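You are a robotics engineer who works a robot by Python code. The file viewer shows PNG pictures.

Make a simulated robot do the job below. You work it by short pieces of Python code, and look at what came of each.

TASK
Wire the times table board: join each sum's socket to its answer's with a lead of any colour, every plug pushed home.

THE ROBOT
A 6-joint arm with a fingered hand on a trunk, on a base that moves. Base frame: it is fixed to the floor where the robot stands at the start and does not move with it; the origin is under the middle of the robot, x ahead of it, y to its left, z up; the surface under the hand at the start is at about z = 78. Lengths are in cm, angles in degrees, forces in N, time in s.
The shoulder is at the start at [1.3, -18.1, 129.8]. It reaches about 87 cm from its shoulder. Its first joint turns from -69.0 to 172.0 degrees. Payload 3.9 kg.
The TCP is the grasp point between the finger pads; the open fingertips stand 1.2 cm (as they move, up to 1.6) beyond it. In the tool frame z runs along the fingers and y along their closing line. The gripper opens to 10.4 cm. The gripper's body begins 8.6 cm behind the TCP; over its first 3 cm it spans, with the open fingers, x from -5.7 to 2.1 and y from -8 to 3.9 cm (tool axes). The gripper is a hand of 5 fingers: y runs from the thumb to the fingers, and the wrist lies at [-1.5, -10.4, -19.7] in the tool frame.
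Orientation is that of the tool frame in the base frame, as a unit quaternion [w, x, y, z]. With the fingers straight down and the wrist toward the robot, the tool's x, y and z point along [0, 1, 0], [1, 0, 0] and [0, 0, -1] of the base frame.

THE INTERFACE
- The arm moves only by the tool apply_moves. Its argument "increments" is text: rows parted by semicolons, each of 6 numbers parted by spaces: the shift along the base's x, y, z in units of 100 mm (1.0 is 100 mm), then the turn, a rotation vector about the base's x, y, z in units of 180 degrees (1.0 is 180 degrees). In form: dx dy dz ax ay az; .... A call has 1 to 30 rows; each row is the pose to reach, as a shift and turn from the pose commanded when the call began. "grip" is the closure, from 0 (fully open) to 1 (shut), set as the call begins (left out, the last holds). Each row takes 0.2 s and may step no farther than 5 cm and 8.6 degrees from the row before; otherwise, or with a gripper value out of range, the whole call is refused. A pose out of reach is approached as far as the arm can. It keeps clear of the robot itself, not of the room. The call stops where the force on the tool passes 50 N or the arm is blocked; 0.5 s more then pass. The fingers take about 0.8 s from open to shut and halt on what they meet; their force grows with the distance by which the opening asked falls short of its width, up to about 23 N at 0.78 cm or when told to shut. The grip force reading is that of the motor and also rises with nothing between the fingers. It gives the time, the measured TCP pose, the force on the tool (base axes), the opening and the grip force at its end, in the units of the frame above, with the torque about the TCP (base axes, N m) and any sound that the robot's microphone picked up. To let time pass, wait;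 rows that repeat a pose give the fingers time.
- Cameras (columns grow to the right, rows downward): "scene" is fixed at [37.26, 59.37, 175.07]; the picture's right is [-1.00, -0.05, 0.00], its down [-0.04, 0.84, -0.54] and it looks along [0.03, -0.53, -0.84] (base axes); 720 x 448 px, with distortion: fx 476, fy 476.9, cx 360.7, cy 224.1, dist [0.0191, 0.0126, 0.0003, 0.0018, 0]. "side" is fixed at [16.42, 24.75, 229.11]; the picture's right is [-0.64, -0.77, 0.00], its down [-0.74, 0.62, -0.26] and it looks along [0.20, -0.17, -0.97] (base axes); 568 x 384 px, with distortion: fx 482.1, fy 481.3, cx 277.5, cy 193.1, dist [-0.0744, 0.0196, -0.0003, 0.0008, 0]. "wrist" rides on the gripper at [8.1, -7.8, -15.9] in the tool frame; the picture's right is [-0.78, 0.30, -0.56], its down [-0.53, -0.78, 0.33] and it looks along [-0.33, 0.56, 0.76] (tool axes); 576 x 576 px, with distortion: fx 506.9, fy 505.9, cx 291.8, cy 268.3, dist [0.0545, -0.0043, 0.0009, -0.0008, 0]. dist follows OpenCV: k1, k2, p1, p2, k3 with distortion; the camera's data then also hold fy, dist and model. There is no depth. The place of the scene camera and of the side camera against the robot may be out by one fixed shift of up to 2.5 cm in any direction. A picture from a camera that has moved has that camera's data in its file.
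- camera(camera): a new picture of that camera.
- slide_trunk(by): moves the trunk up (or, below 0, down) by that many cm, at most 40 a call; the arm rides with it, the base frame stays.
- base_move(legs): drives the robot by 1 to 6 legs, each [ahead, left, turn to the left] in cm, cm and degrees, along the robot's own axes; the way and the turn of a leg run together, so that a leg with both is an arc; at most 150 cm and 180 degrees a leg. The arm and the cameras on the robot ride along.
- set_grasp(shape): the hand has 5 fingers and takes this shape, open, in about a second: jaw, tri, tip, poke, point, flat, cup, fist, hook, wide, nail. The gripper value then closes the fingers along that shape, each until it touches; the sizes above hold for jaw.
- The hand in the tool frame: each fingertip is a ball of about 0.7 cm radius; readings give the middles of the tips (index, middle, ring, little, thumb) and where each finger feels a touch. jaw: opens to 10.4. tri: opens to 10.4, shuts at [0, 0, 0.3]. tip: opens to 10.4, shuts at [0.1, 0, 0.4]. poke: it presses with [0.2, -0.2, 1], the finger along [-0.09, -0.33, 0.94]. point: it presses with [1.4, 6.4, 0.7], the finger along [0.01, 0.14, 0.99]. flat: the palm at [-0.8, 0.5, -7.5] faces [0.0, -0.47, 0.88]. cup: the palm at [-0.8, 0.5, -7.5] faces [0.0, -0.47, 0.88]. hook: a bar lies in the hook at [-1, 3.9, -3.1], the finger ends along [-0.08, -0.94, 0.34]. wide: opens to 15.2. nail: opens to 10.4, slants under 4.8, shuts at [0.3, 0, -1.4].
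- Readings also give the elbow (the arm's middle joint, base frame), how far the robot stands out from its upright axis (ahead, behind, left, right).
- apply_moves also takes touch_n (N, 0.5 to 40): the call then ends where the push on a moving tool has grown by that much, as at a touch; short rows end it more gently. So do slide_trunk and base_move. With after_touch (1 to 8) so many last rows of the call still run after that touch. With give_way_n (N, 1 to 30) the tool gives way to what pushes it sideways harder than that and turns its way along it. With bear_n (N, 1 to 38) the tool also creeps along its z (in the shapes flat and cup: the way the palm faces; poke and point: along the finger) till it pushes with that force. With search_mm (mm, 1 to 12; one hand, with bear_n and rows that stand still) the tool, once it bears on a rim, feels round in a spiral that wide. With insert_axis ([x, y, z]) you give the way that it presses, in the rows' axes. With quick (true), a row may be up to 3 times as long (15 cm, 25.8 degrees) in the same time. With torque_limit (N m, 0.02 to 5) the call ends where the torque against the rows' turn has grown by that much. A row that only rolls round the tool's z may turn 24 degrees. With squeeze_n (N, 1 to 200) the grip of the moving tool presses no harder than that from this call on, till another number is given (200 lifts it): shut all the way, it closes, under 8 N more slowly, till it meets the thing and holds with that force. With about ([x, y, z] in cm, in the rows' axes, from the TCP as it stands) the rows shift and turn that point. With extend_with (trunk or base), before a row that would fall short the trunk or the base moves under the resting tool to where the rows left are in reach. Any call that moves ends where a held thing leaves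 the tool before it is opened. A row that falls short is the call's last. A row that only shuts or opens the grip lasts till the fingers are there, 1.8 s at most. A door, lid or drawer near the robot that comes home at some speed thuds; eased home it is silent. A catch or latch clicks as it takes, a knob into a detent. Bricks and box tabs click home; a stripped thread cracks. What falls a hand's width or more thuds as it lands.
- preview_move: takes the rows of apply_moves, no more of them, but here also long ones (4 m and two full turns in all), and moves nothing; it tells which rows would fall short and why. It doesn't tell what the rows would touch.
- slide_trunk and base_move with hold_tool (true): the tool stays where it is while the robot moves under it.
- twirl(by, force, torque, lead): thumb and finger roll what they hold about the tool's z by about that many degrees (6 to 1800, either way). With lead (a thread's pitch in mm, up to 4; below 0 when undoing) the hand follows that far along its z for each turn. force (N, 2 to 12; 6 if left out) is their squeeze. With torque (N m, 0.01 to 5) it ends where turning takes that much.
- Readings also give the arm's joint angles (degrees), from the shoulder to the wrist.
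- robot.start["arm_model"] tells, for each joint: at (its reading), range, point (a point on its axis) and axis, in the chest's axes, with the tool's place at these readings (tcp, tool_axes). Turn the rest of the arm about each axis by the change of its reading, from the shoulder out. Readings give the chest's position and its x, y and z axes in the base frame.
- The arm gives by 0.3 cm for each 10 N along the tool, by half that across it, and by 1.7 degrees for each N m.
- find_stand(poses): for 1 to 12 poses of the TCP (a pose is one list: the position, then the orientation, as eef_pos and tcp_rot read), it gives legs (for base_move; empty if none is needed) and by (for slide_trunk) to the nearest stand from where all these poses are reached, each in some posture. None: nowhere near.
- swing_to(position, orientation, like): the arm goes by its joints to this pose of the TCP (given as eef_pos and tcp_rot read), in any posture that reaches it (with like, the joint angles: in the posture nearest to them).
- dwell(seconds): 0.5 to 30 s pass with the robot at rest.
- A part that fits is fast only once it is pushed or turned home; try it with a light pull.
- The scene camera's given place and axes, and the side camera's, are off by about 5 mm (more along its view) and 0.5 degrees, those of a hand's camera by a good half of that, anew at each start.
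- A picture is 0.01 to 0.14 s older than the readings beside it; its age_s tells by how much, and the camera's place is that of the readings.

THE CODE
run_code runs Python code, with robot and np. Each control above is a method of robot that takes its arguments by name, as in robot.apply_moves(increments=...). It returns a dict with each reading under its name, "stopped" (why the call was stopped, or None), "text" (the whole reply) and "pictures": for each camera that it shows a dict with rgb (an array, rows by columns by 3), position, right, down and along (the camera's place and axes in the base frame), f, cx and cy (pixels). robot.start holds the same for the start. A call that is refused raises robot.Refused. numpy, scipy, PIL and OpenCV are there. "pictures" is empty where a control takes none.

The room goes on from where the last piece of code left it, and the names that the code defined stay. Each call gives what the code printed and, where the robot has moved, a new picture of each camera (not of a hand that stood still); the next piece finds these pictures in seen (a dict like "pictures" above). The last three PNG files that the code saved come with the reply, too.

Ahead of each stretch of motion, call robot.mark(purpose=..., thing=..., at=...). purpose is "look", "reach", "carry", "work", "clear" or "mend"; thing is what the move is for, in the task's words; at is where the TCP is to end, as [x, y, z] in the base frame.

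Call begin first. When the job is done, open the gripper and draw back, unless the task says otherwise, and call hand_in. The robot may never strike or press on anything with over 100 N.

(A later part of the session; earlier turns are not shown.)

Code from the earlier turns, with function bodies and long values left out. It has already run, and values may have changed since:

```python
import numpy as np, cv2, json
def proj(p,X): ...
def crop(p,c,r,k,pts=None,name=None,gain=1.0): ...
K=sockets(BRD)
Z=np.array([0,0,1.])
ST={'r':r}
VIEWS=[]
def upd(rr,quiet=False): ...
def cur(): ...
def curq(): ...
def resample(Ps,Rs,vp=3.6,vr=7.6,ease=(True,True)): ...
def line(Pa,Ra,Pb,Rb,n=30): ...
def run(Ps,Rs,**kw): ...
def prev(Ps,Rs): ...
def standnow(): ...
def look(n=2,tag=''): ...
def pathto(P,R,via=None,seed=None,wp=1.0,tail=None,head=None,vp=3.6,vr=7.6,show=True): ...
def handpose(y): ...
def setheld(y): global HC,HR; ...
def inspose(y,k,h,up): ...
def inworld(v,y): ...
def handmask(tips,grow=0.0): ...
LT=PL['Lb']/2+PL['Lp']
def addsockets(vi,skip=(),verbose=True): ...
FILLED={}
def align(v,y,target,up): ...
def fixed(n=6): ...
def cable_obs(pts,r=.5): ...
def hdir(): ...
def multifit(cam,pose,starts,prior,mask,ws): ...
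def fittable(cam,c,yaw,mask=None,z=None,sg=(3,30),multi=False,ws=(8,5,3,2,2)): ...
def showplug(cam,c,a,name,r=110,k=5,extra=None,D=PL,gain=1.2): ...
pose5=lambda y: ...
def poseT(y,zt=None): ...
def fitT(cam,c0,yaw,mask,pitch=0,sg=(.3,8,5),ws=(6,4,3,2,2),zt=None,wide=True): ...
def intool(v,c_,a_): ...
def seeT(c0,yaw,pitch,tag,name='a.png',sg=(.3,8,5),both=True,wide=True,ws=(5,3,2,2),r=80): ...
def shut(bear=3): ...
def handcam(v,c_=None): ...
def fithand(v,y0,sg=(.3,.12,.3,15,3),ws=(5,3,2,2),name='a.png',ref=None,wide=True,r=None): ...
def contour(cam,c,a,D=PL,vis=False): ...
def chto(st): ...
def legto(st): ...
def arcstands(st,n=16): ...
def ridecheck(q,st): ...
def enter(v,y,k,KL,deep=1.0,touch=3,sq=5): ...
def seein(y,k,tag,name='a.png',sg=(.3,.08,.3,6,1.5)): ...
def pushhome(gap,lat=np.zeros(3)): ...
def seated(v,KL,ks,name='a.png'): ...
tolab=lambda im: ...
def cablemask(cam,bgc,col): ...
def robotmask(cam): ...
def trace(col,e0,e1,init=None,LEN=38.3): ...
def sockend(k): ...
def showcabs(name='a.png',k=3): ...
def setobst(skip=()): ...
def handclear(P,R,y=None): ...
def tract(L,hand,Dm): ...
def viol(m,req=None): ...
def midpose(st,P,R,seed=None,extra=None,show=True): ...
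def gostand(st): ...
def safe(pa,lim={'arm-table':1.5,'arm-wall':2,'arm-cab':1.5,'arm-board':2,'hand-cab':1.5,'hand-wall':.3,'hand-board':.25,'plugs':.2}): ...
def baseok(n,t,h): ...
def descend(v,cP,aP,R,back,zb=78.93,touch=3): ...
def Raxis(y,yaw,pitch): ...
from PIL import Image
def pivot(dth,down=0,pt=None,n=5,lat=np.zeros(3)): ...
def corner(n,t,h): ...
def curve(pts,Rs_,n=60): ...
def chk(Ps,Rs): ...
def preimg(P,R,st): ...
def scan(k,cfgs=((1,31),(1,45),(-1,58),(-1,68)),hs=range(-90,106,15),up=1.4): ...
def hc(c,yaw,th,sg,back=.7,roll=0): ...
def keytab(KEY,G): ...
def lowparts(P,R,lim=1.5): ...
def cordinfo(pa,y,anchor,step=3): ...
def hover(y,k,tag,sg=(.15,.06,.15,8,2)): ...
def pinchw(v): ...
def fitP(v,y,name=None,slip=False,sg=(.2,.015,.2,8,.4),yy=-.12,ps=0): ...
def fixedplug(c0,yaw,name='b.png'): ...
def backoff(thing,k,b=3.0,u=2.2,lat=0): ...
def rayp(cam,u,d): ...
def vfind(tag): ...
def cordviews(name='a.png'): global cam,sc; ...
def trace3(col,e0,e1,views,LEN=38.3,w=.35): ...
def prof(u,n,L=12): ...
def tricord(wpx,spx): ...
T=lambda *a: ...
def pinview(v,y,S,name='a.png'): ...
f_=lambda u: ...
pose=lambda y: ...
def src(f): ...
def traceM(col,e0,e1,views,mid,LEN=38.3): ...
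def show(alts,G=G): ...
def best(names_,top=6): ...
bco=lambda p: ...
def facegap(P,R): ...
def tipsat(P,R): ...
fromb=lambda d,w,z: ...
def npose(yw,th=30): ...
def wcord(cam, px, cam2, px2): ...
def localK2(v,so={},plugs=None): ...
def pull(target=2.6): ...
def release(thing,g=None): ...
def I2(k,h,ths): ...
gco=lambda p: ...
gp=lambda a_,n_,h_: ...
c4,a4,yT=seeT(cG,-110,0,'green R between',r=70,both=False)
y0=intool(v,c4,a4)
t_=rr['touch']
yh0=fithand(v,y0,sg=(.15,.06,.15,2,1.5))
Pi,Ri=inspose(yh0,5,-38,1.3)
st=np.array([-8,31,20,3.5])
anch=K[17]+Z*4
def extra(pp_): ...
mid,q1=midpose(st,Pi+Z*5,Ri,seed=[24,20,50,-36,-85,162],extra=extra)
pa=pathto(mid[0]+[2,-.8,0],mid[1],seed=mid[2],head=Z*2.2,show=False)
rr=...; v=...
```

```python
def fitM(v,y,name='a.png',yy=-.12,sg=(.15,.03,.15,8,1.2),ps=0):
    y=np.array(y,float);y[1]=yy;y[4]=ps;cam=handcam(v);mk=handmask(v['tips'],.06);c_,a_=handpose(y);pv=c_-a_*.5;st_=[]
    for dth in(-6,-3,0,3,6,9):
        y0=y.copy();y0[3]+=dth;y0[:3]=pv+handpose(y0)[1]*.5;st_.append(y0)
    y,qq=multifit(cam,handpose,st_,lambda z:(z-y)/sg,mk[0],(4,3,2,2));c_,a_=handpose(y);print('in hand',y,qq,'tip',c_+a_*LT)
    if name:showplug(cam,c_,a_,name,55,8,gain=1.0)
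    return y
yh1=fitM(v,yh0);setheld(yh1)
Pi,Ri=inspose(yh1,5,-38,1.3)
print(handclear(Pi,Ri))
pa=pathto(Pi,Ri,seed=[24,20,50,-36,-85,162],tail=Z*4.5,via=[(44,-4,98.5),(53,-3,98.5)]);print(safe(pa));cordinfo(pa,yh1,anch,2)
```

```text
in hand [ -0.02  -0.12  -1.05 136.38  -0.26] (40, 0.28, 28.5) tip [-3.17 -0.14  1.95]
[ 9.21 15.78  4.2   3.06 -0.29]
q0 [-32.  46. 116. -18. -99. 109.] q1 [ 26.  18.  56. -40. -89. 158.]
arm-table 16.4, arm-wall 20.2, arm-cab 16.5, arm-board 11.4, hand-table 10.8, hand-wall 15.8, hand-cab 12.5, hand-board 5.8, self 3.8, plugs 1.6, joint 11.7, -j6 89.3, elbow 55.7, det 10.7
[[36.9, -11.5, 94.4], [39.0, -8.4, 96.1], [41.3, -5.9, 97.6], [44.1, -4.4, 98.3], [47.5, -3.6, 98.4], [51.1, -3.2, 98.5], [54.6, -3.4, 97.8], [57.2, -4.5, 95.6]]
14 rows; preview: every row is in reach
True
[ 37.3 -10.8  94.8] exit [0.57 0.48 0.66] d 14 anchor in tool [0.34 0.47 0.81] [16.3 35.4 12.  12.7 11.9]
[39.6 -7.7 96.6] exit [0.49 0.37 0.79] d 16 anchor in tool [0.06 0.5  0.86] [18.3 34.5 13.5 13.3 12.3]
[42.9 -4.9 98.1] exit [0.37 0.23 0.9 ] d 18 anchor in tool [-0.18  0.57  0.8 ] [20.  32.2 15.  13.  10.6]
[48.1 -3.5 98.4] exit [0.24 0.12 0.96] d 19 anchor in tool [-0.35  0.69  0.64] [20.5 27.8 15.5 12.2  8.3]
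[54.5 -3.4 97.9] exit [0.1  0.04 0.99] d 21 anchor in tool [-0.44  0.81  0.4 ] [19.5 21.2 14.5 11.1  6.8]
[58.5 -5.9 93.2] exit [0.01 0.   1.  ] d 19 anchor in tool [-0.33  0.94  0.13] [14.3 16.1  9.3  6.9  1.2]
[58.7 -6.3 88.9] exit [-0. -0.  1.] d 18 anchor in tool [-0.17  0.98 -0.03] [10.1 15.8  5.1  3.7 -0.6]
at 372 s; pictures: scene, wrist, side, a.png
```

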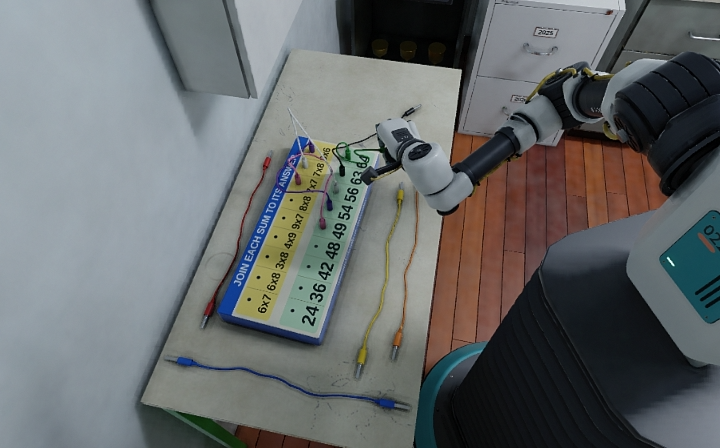

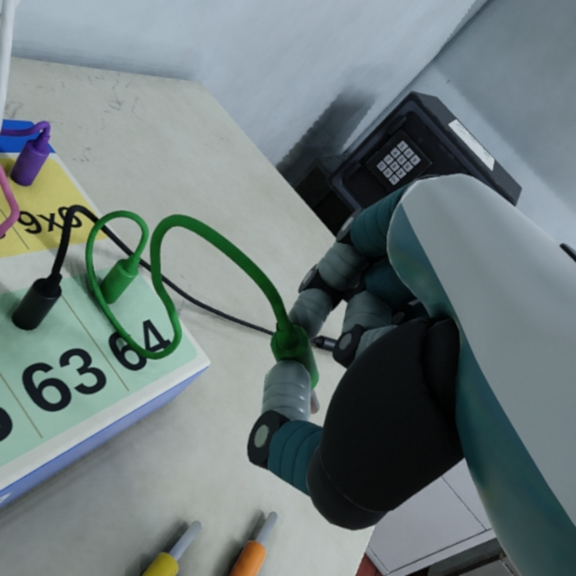

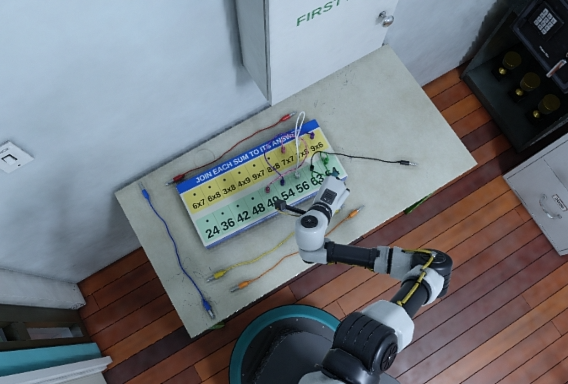

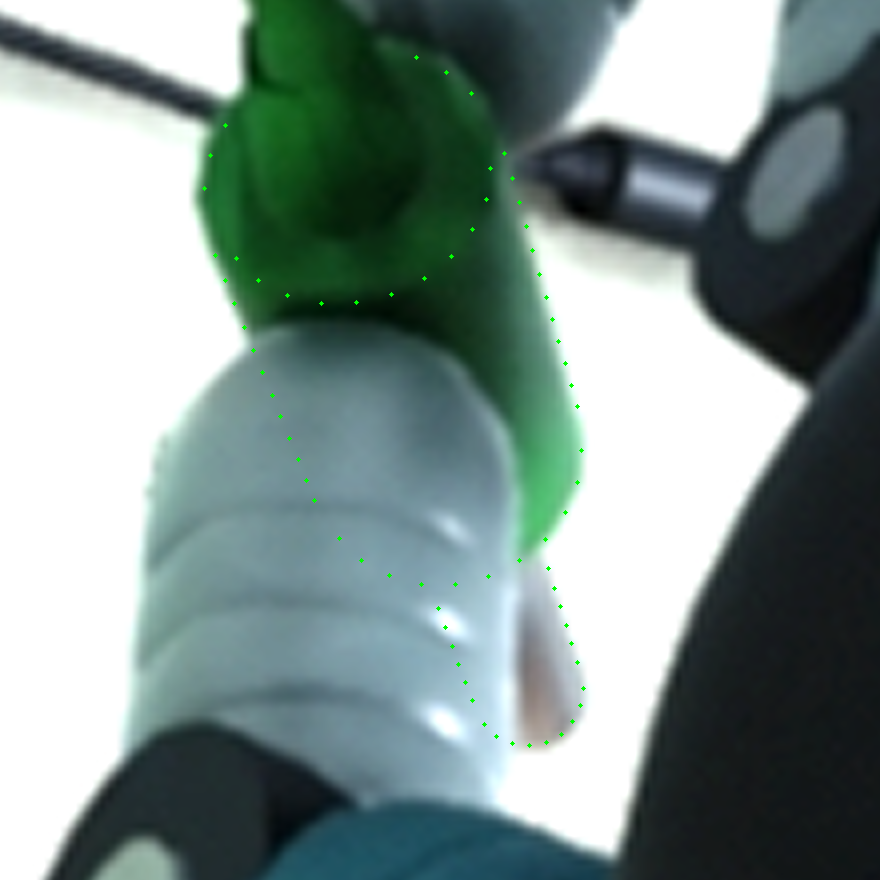

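```python
Pi,Ri=inspose(yh1,5,-38,2.2)
pa=pathto(Pi,Ri,seed=[24,20,50,-36,-85,162],tail=Z*4,via=[(44,-4,98.5),(53,-3,98.5)],show=False)
if safe(pa):
    robot.mark(purpose='carry',thing='green plug to the 8x8 socket',at=Pi.round(1).tolist())
    rr=run(*pa,grip=1.0,squeeze_n=6)
    v=look(3,'green R hover');yh=fitM(v,yh1,name='b.png');setheld(yh)
    so=addsockets(len(VIEWS)-1);KL=localK2(v,so);pinview(v,yh,KL[5])
    fixed(6);o1,_=crop(ST['scene'],proj(ST['scene'],K[5]),40,10,proj(ST['scene'],K[4:6]),gain=1.4);o2,_=crop(ST['side'],proj(ST['side'],K[5]),40,10,proj(ST['side'],K[4:6]),gain=1.4)
    Image.fromarray(np.hstack([o1,o2])).save('c.png')
```

```text
14 rows; preview: every row is in reach
t 376.0 stop None P [58.8, -6.31, 88.98] F [0.2, 0.7, 1.0] T [0.0, 0.04, -0.03] w 0.82 2.9 q [ 26.  17.  49. -41. -85. 163.]
    touch : [[0.34, 0.58, -1.17], None, None, None, [0.34, -0.77, -1.36]]
    joints allow a turn about the tool's z of : [10.0, -150.0]
    stops so far : 1
in hand [ -0.03  -0.14  -0.91 137.24   0.02] (38, 0.52, 24.6) tip [-3.23 -0.13  2.05]
socket px off {}
9x6 [1.8 1.8] (37, 0.58, 21.3); 7x8 [1.8 3.8] (47, 0.51, 30.1); 64 [2.1 3.6] (39, 0.4, 25.5); 
corr [-0.01  0.15 -0.08  0.09 -0.05 -0.09] res [[-0.0, 1.2], [0.0, -0.6], [-0.1, -0.4]]
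tip-S [0.14 0.18 2.09] [-0.01  0.   -1.  ]
at 376 s; pictures: scene, wrist, side, b.png, a.png, c.png
```

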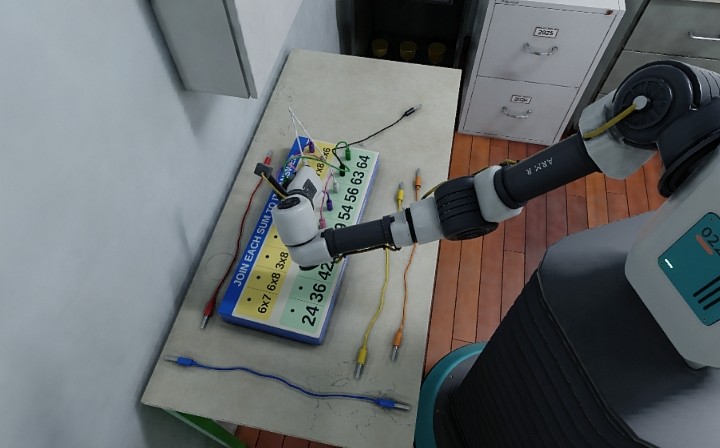

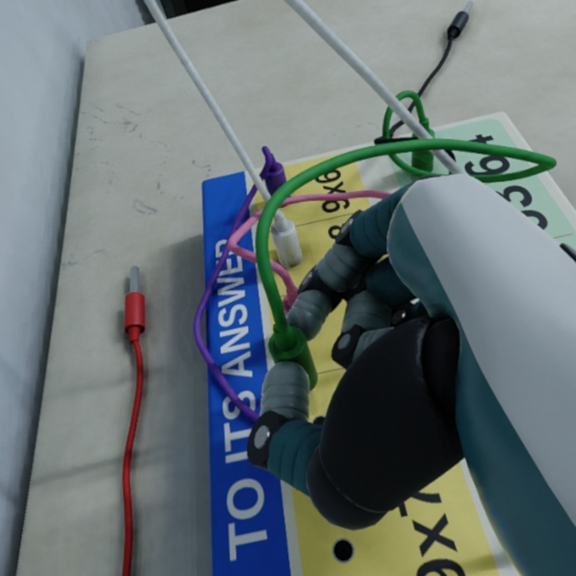

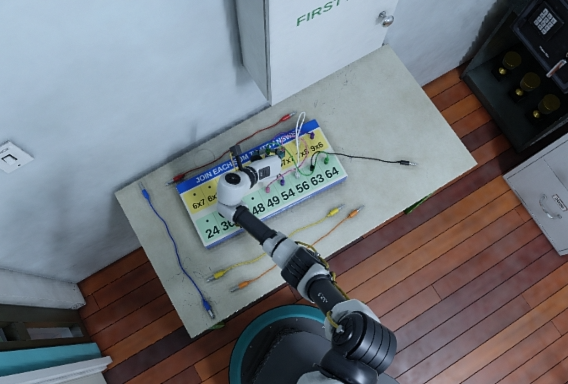

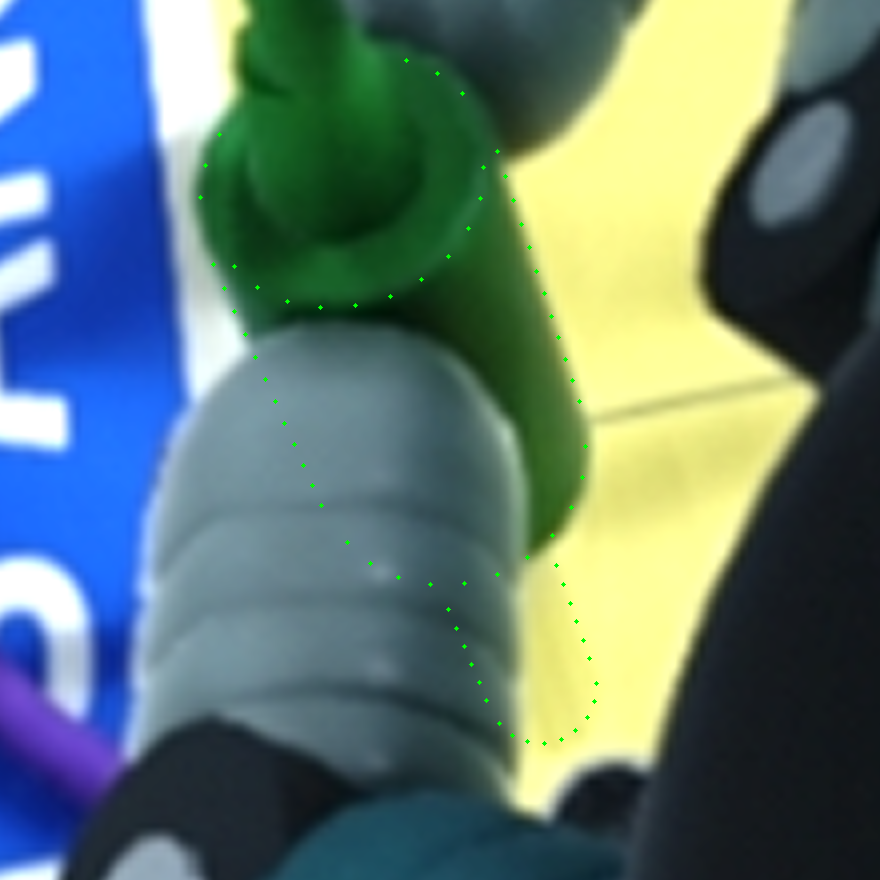

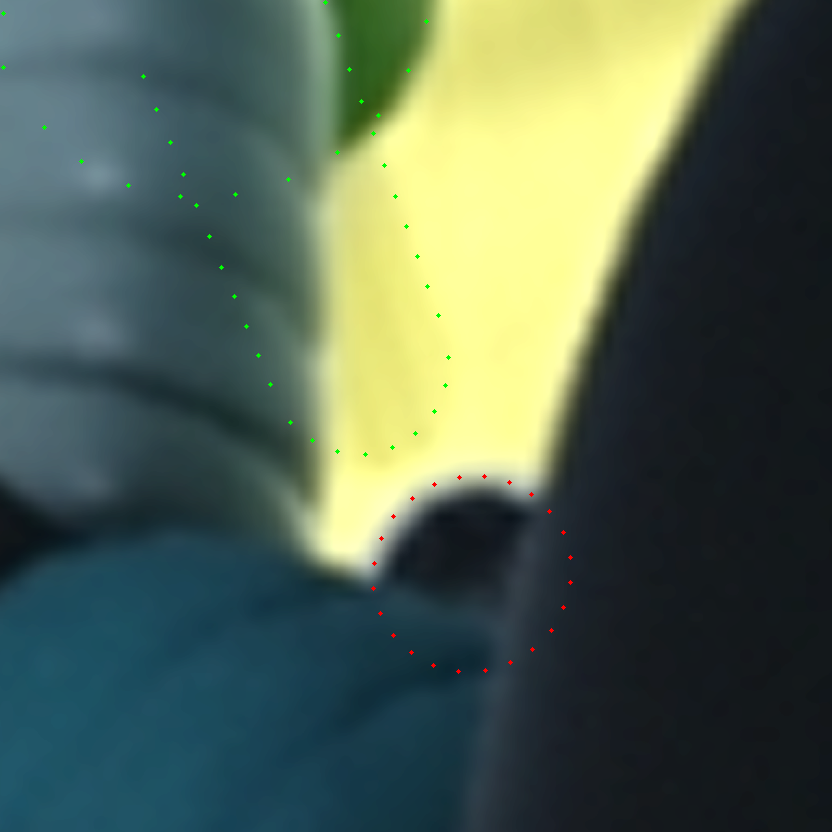

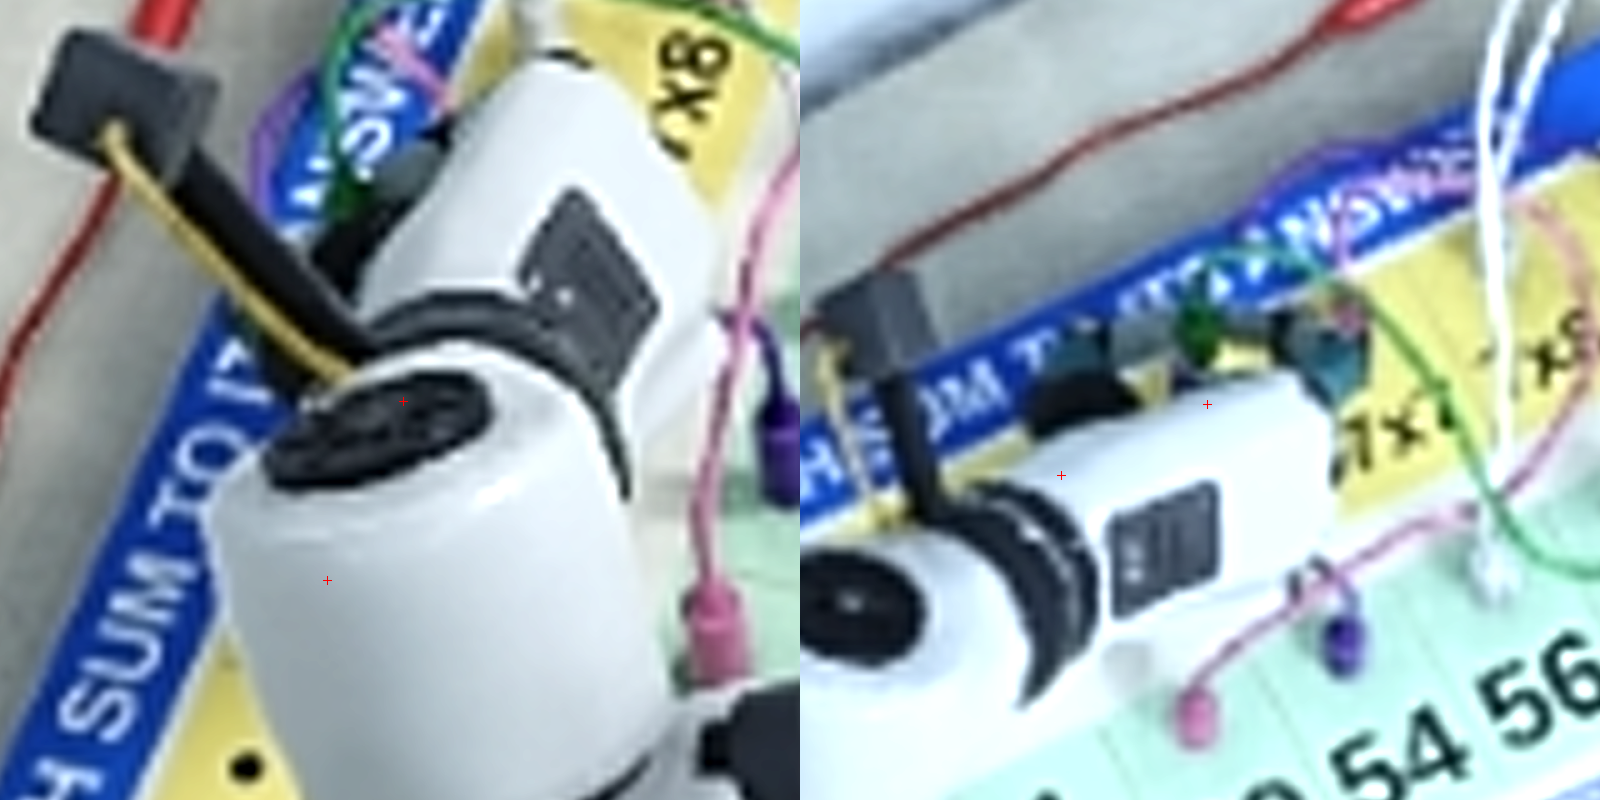

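```python
print(ST['r']['clock'],cur()[0],FILLED)
v=look(3,'green R hover2');yh=fitM(v,yh,name=None);setheld(yh);KL=localK2(v,{});print(KL[5]-K[5])
P,R,ref=align(v,yh,KL[5],0);chk(*line(*ref,P-Z*1.0,R,6))
rr=enter(v,yh,5,KL,deep=1.0,sq=6)
v=look(3,'green R in');y3=fitM(v,yh,name='b.png');KL=localK2(v,{});pinview(v,y3,KL[5])
```

```text
376.0 [58.8  -6.31 88.98] {8: 'purple', 14: 'purple', 6: 'pink', 13: 'pink', 15: 'white', 7: 'white', 16: 'black', 17: 'green'}
in hand [ -0.05  -0.13  -0.89 137.59   0.2 ] (38, 0.52, 25.4) tip [-3.26 -0.11  2.05]
9x6 [1.9 2.8] (35, 0.4, 24.6); 7x8 [1.8 3.9] (47, 0.51, 29.5); 64 [2.1 3.4] (38, 0.4, 24.8); 
corr [-0.01  0.15 -0.08  0.12 -0.02 -0.06] res [[-0.1, 0.4], [0.1, -0.4], [-0.1, -0.1]]
[-0.01  0.2  -0.1 ]
arm-table 9.6, arm-wall 19.8, arm-cab 17.7, arm-board 4.6, hand-table 3.9, hand-wall 15.7, hand-cab 13.8, hand-board -1.1, self 4.0, plugs -0.8, joint 2.4, -j6 78.6, elbow 39.1, det 31.7
hand [ 6.82 15.73  1.8   1.41 -1.74] q end [ 28.  16.  39. -44. -79. 170.]
t 379.2 stop None P [58.55, -6.52, 86.05] F [-0.2, 0.3, 3.0] T [0.05, 0.12, -0.04] w 0.82 3.2 q [ 27.  16.  41. -43. -80. 168.]
    touch : [[0.27, 0.59, -1.13], None, None, None, [0.36, -0.72, -1.29]]
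    joints allow a turn about the tool's z of : [0.0, -160.0]
    stops so far : 1
below touch pose [0.1  0.49 0.76]
in hand [ -0.03  -0.13  -0.86 137.8   -0.47] (38, 0.27, 28.9) tip [-3.25 -0.16  2.06]
9x6 [2.2 1.7] (42, 0.39, 29.8); 63 [2.3 3.7] (31, 0.26, 23.5); 64 [ 2.  -0.8] (42, 0.5, 26.3); 
corr [-0.03  0.1  -0.06  0.02  0.03 -0.07] res [[-0.3, -0.1], [0.0, -1.8], [0.1, 2.4]]
tip-S [-0.03 -0.07 -0.97] [-0.    0.02 -1.  ]
at 379 s; pictures: scene, wrist, side, b.png, a.png
```

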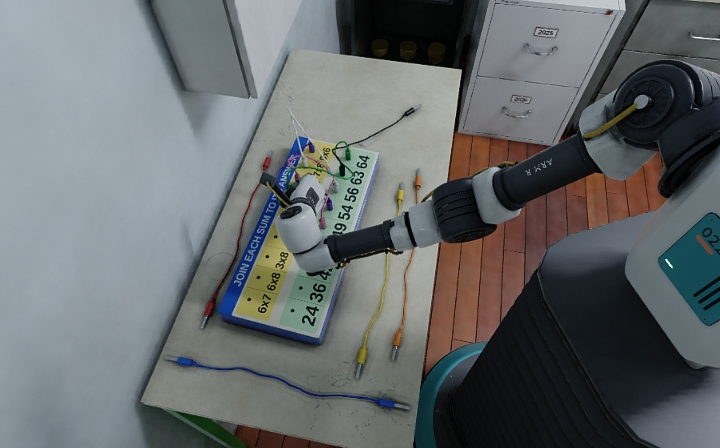

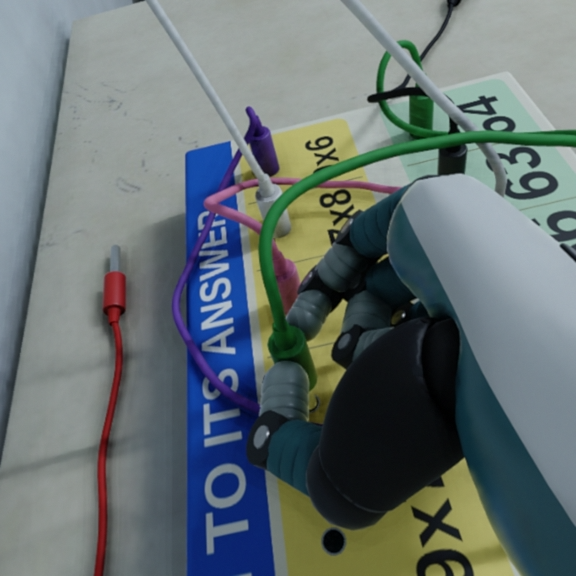

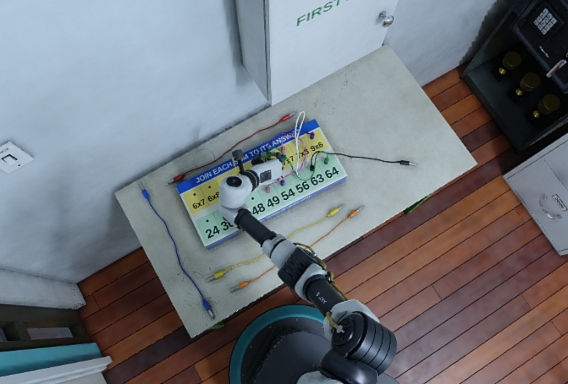

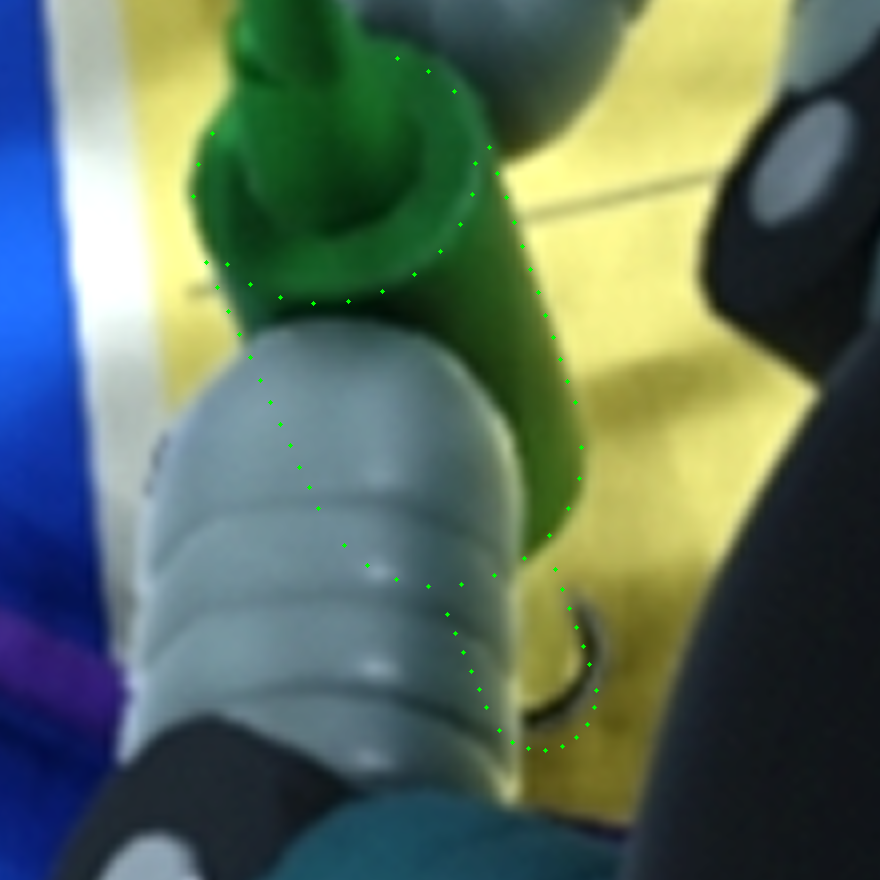

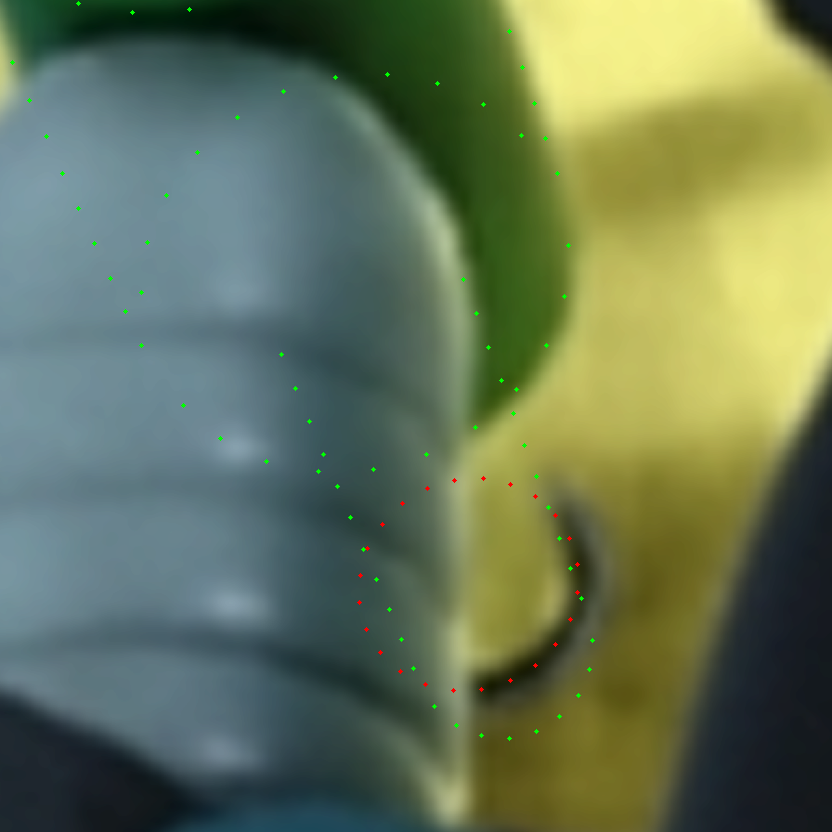

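```python
setheld(None)
Ps,Rs=pivot(18,down=.5,n=6);Pe,Re=Ps[-1]-Z*2.0,Rs[-1]
chk(np.r_[Ps,[Pe]],np.r_[Rs,[Re]]);t=prev(np.r_[Ps,[Pe]],np.r_[Rs,[Re]]);print(handclear(Ps[-1],Re),handclear(Pe,Re))
if 'every row' in t:
    robot.mark(purpose='work',thing='green plug into the 8x8 socket',at=Ps[-1].round(1).tolist())
    rr=run(Ps,Rs,touch_n=6)
    v=look(3,'green R pivot');y0=y3.copy();t_=rr['touch'];pv=np.mean([t_[0],t_[4]],0);y0[3]-=18;y0[:3]=np.r_[pv[0],-.12,pv[2]]+handpose(y0)[1]*.5
    y4=fitM(v,y0,name='b.png',sg=(.25,.03,.25,6,1.2));cw,aw=inworld(v,y4);print('gap',(cw+aw*1.35)[2]-KL[5][2],aw,cw+aw*LT-KL[5])
```

```text
arm-table 10.6, arm-wall 16.3, arm-cab 13.4, arm-board 5.6, hand-table 5.9, hand-wall 12.2, hand-cab 10.6, hand-board 0.9, self 4.3, plugs -0.5, joint 6.0, -j6 79.1, elbow 27.1, det 20.8
hand [ 5.93 12.23  0.91  1.19 -1.41] q end [ 37.  18.  27. -30. -79. 155.]
7 rows; preview: every row is in reach
[ 7.93 12.23  2.91  1.64 -0.91] [ 5.93 12.23  0.91  1.19 -0.97]
t 380.8 stop None P [58.34, -6.22, 85.45] F [-0.3, 1.8, 3.8] T [0.01, -0.02, 0.01] w 0.87 6.0 q [ 34.  19.  38. -29. -86. 152.]
    touch : [[0.33, 0.44, -0.97], None, None, None, [0.21, -0.78, -1.32]]
    joints allow a turn about the tool's z of : [30.0, -130.0]
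    stops so far : 1
in hand [  0.22  -0.12  -0.83 120.79   0.01] (36, 0.31, 26.2) tip [-2.   -0.12  2.91]
gap 1.8056338790723174 [-0.02  0.02 -1.  ] [-0.04 -0.04 -1.19]
at 381 s; pictures: scene, wrist, side, b.png
```

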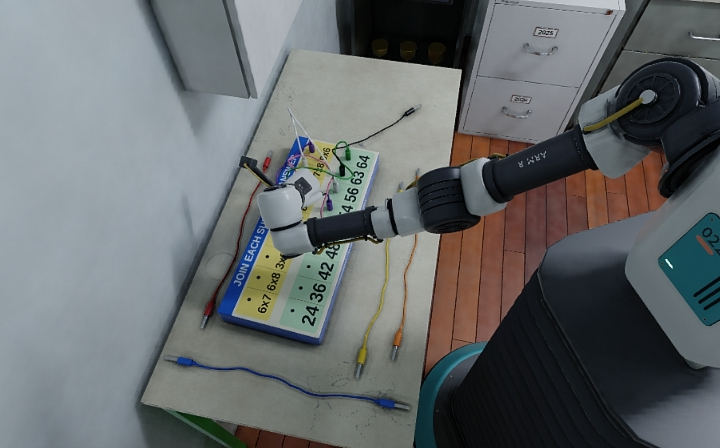

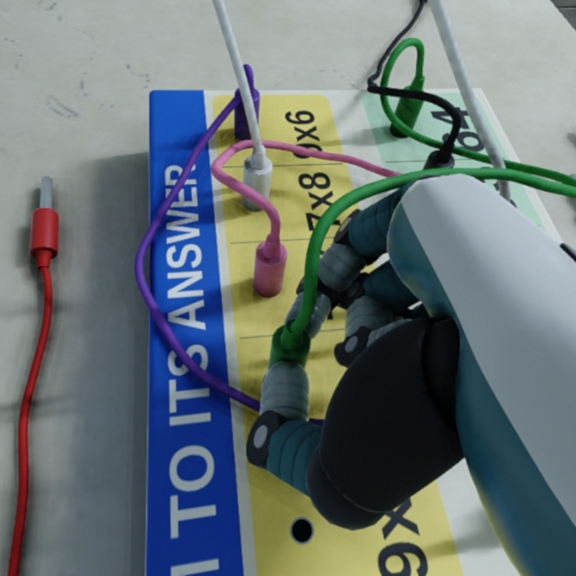

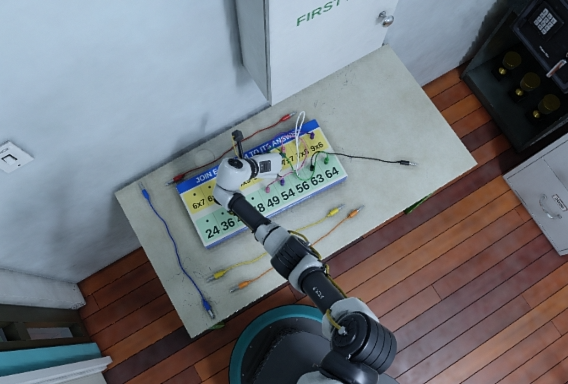

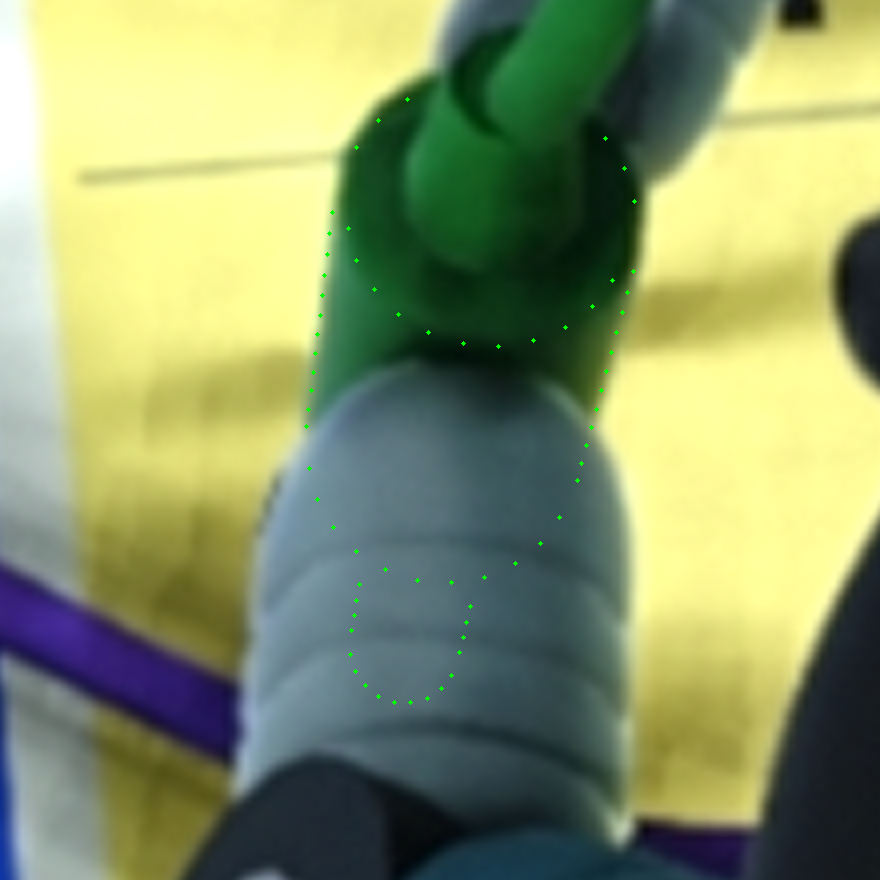

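```python
robot.mark(purpose='work',thing='green plug: push home in 8x8',at=(cur()[0]-Z*1.9).round(1).tolist())
ok=pushhome(1.8,lat=-.05*hdir()+[0,.05,0])
v=look(3,'green R home');y5=fitM(v,y4,name='b.png',sg=(.3,.03,.3,4,1.2));cw,aw=inworld(v,y5);print('gap',(cw+aw*1.35)[2]-K[5][2],aw)
```

```text
t 383.8 stop None P [58.18, -6.01, 83.52] F [-2.8, 4.4, 12.7] T [0.0, 0.05, -0.05] w 0.94 19.6 q [ 37.  18.  29. -31. -80. 155.]
    touch : [[0.26, 0.48, -0.86], None, None, None, [0.28, -0.8, -1.08]]
    joints allow a turn about the tool's z of : [20.0, -130.0]
    stops so far : 1
t 384.5 stop None P [58.16, -5.99, 83.02] F [-3.3, 3.4, 12.1] T [0.0, 0.05, 0.0] w 0.94 19.8 q [ 37.  18.  28. -31. -79. 155.]
    touch : [[0.32, 0.53, -0.92], None, None, None, [0.3, -0.79, -0.99]]
    joints allow a turn about the tool's z of : [10.0, -130.0]
    heard : snap
    stops so far : 1
t 385.0 stop None P [58.17, -5.99, 83.0] F [-3.2, 4.1, 16.6] T [0.0, 0.03, 0.0] w 0.95 19.9 q [ 38.  18.  26. -31. -79. 156.]
    touch : [[0.26, 0.5, -0.87], None, None, None, [0.26, -0.82, -1.03]]
    joints allow a turn about the tool's z of : [10.0, -130.0]
    stops so far : 1
pushed 2.45 heard [None, 'snap', None]
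in hand [  0.42  -0.12  -0.99 118.74  -0.35] (35, 0.7, 17.8) tip [-1.67 -0.15  2.83]
gap -0.21726855549759705 [ 0.02 -0.01 -1.  ]
at 385 s; pictures: scene, wrist, side, b.png
```

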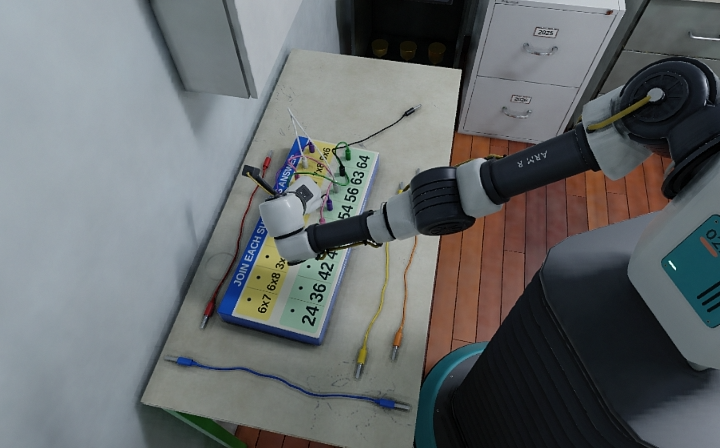

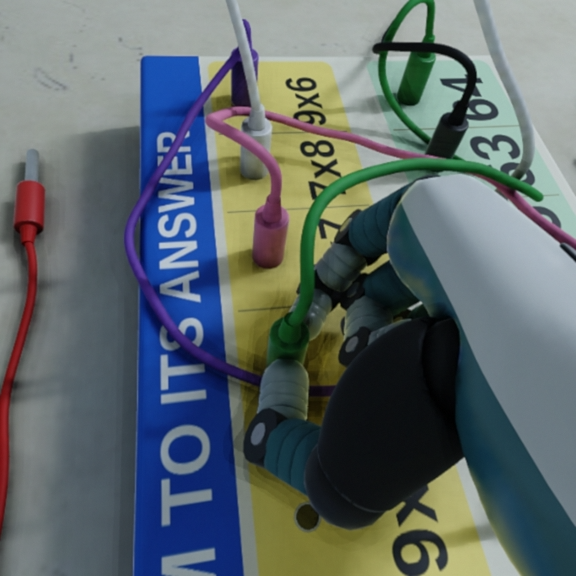

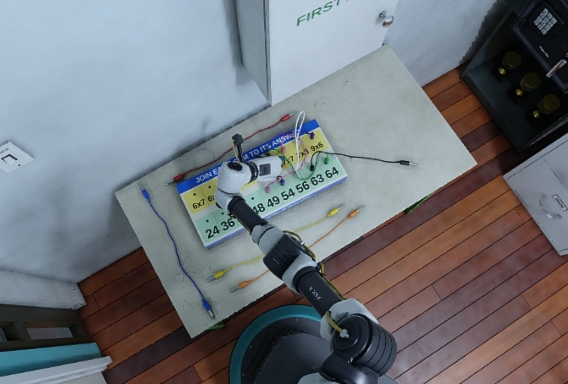

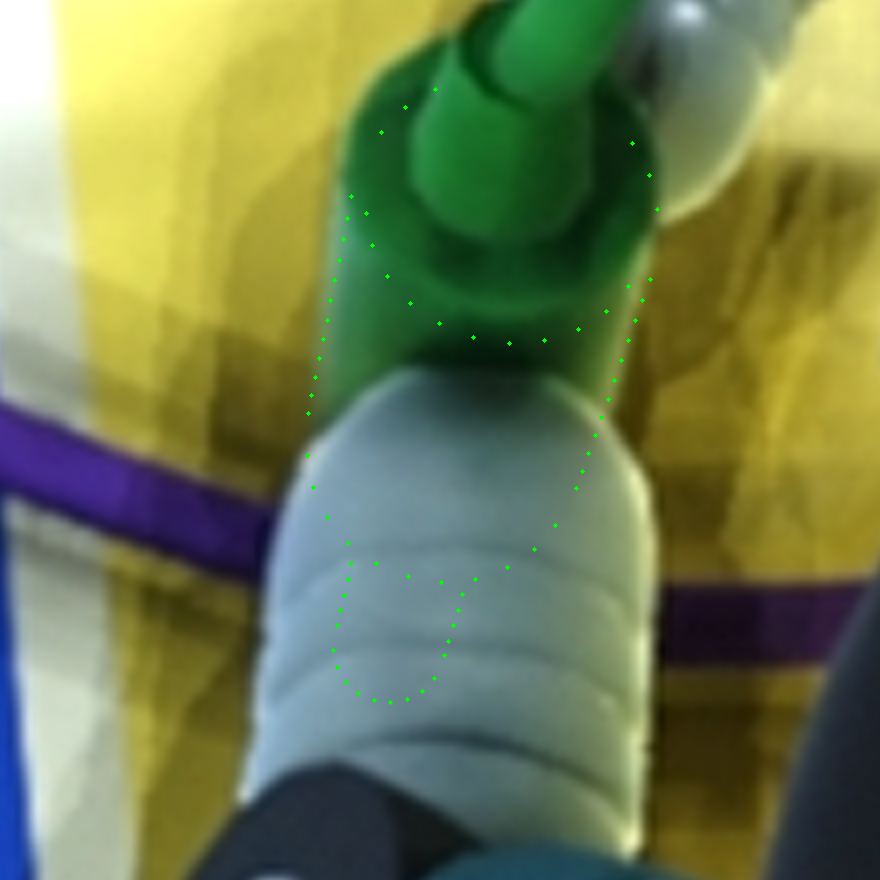

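```python
robot.mark(purpose='work',thing='light pull on the green plug in 8x8',at=(cur()[0]+Z*.5).round(1).tolist())
rr=pull()
FILLED[5]='green';setheld(None)
rr=release('green plug in the 8x8 socket');Pa,Ra=cur();hd=hdir();P=Pa-hd*3.2+Z*3.2
rr=run(*resample(*line(Pa,Ra,P,Ra),vp=2.2,ease=(True,False)))
v=look(4,'after 8x8');so=addsockets(len(VIEWS)-1);KL=localK2(v,so,plugs=[6,7,8,17]);seated(v,KL,[5,6,7])
fixed(6);o1,_=crop(ST['scene'],proj(ST['scene'],K[14]),60,7,proj(ST['scene'],K[4:5]),gain=1.3);o2,_=crop(ST['side'],proj(ST['side'],K[14]),60,7,proj(ST['side'],K[4:5]),gain=1.3)
Image.fromarray(np.hstack([o1,o2])).save('c.png')
```

```text
t 385.8 stop None P [58.08, -5.97, 83.11] F [1.2, 2.7, -1.5] T [-0.05, 0.01, -0.04] w 0.74 19.3 q [ 36.  18.  31. -30. -82. 154.]
    touch : [[0.34, 0.54, -0.8], None, None, None, [0.42, -0.91, -0.95]]
    joints allow a turn about the tool's z of : [20.0, -130.0]
    stops so far : 1
pull moved [-0.09  0.02  0.11] F [1.2, 2.7, -1.5]
t 387.3 stop None P [58.37, -6.03, 83.38] F [-0.1, 1.4, 0.4] T [0.0, 0.01, -0.01] w 2.53 0.0 q [ 36.  18.  30. -31. -81. 155.]
    joints allow a turn about the tool's z of : [20.0, -130.0]
    stops so far : 1
t 388.8 stop None P [55.72, -4.02, 86.43] F [0.5, -0.3, -0.3] T [0.0, 0.0, 0.01] w 2.49 0.1 q [ 26.  17.  54. -28. -94. 150.]
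    joints allow a turn about the tool's z of : [30.0, -310.0]
    stops so far : 1
socket px off {4: [2.9, -0.5]}
7x7 [2.1 0.3] (37, 0.28, 27.2); 7x8 [2.2 0.4] (43, 0.47, 30.1); 9x6 [1.8 0.5] (44, 0.27, 32.3); 64 [1.1 1. ] (47, 0.49, 32.2); 
corr [-0.11  0.   -0.04  0.03 -0.01  0.01] res [[-0.2, -0.0], [0.1, 0.0], [-0.2, 0.1], [0.0, 0.2], [0.2, -0.4]]
8x8 gap [ 0.27 -0.   -0.  ] (46, 0.48, 30.6)
7x7 gap [0.01 0.   0.  ] (38, 0.28, 27.3)
7x8 gap [ 0.02 -0.01  0.01] (43, 0.49, 29.9)
at 389 s; pictures: scene, wrist, side, a.png, c.png
```

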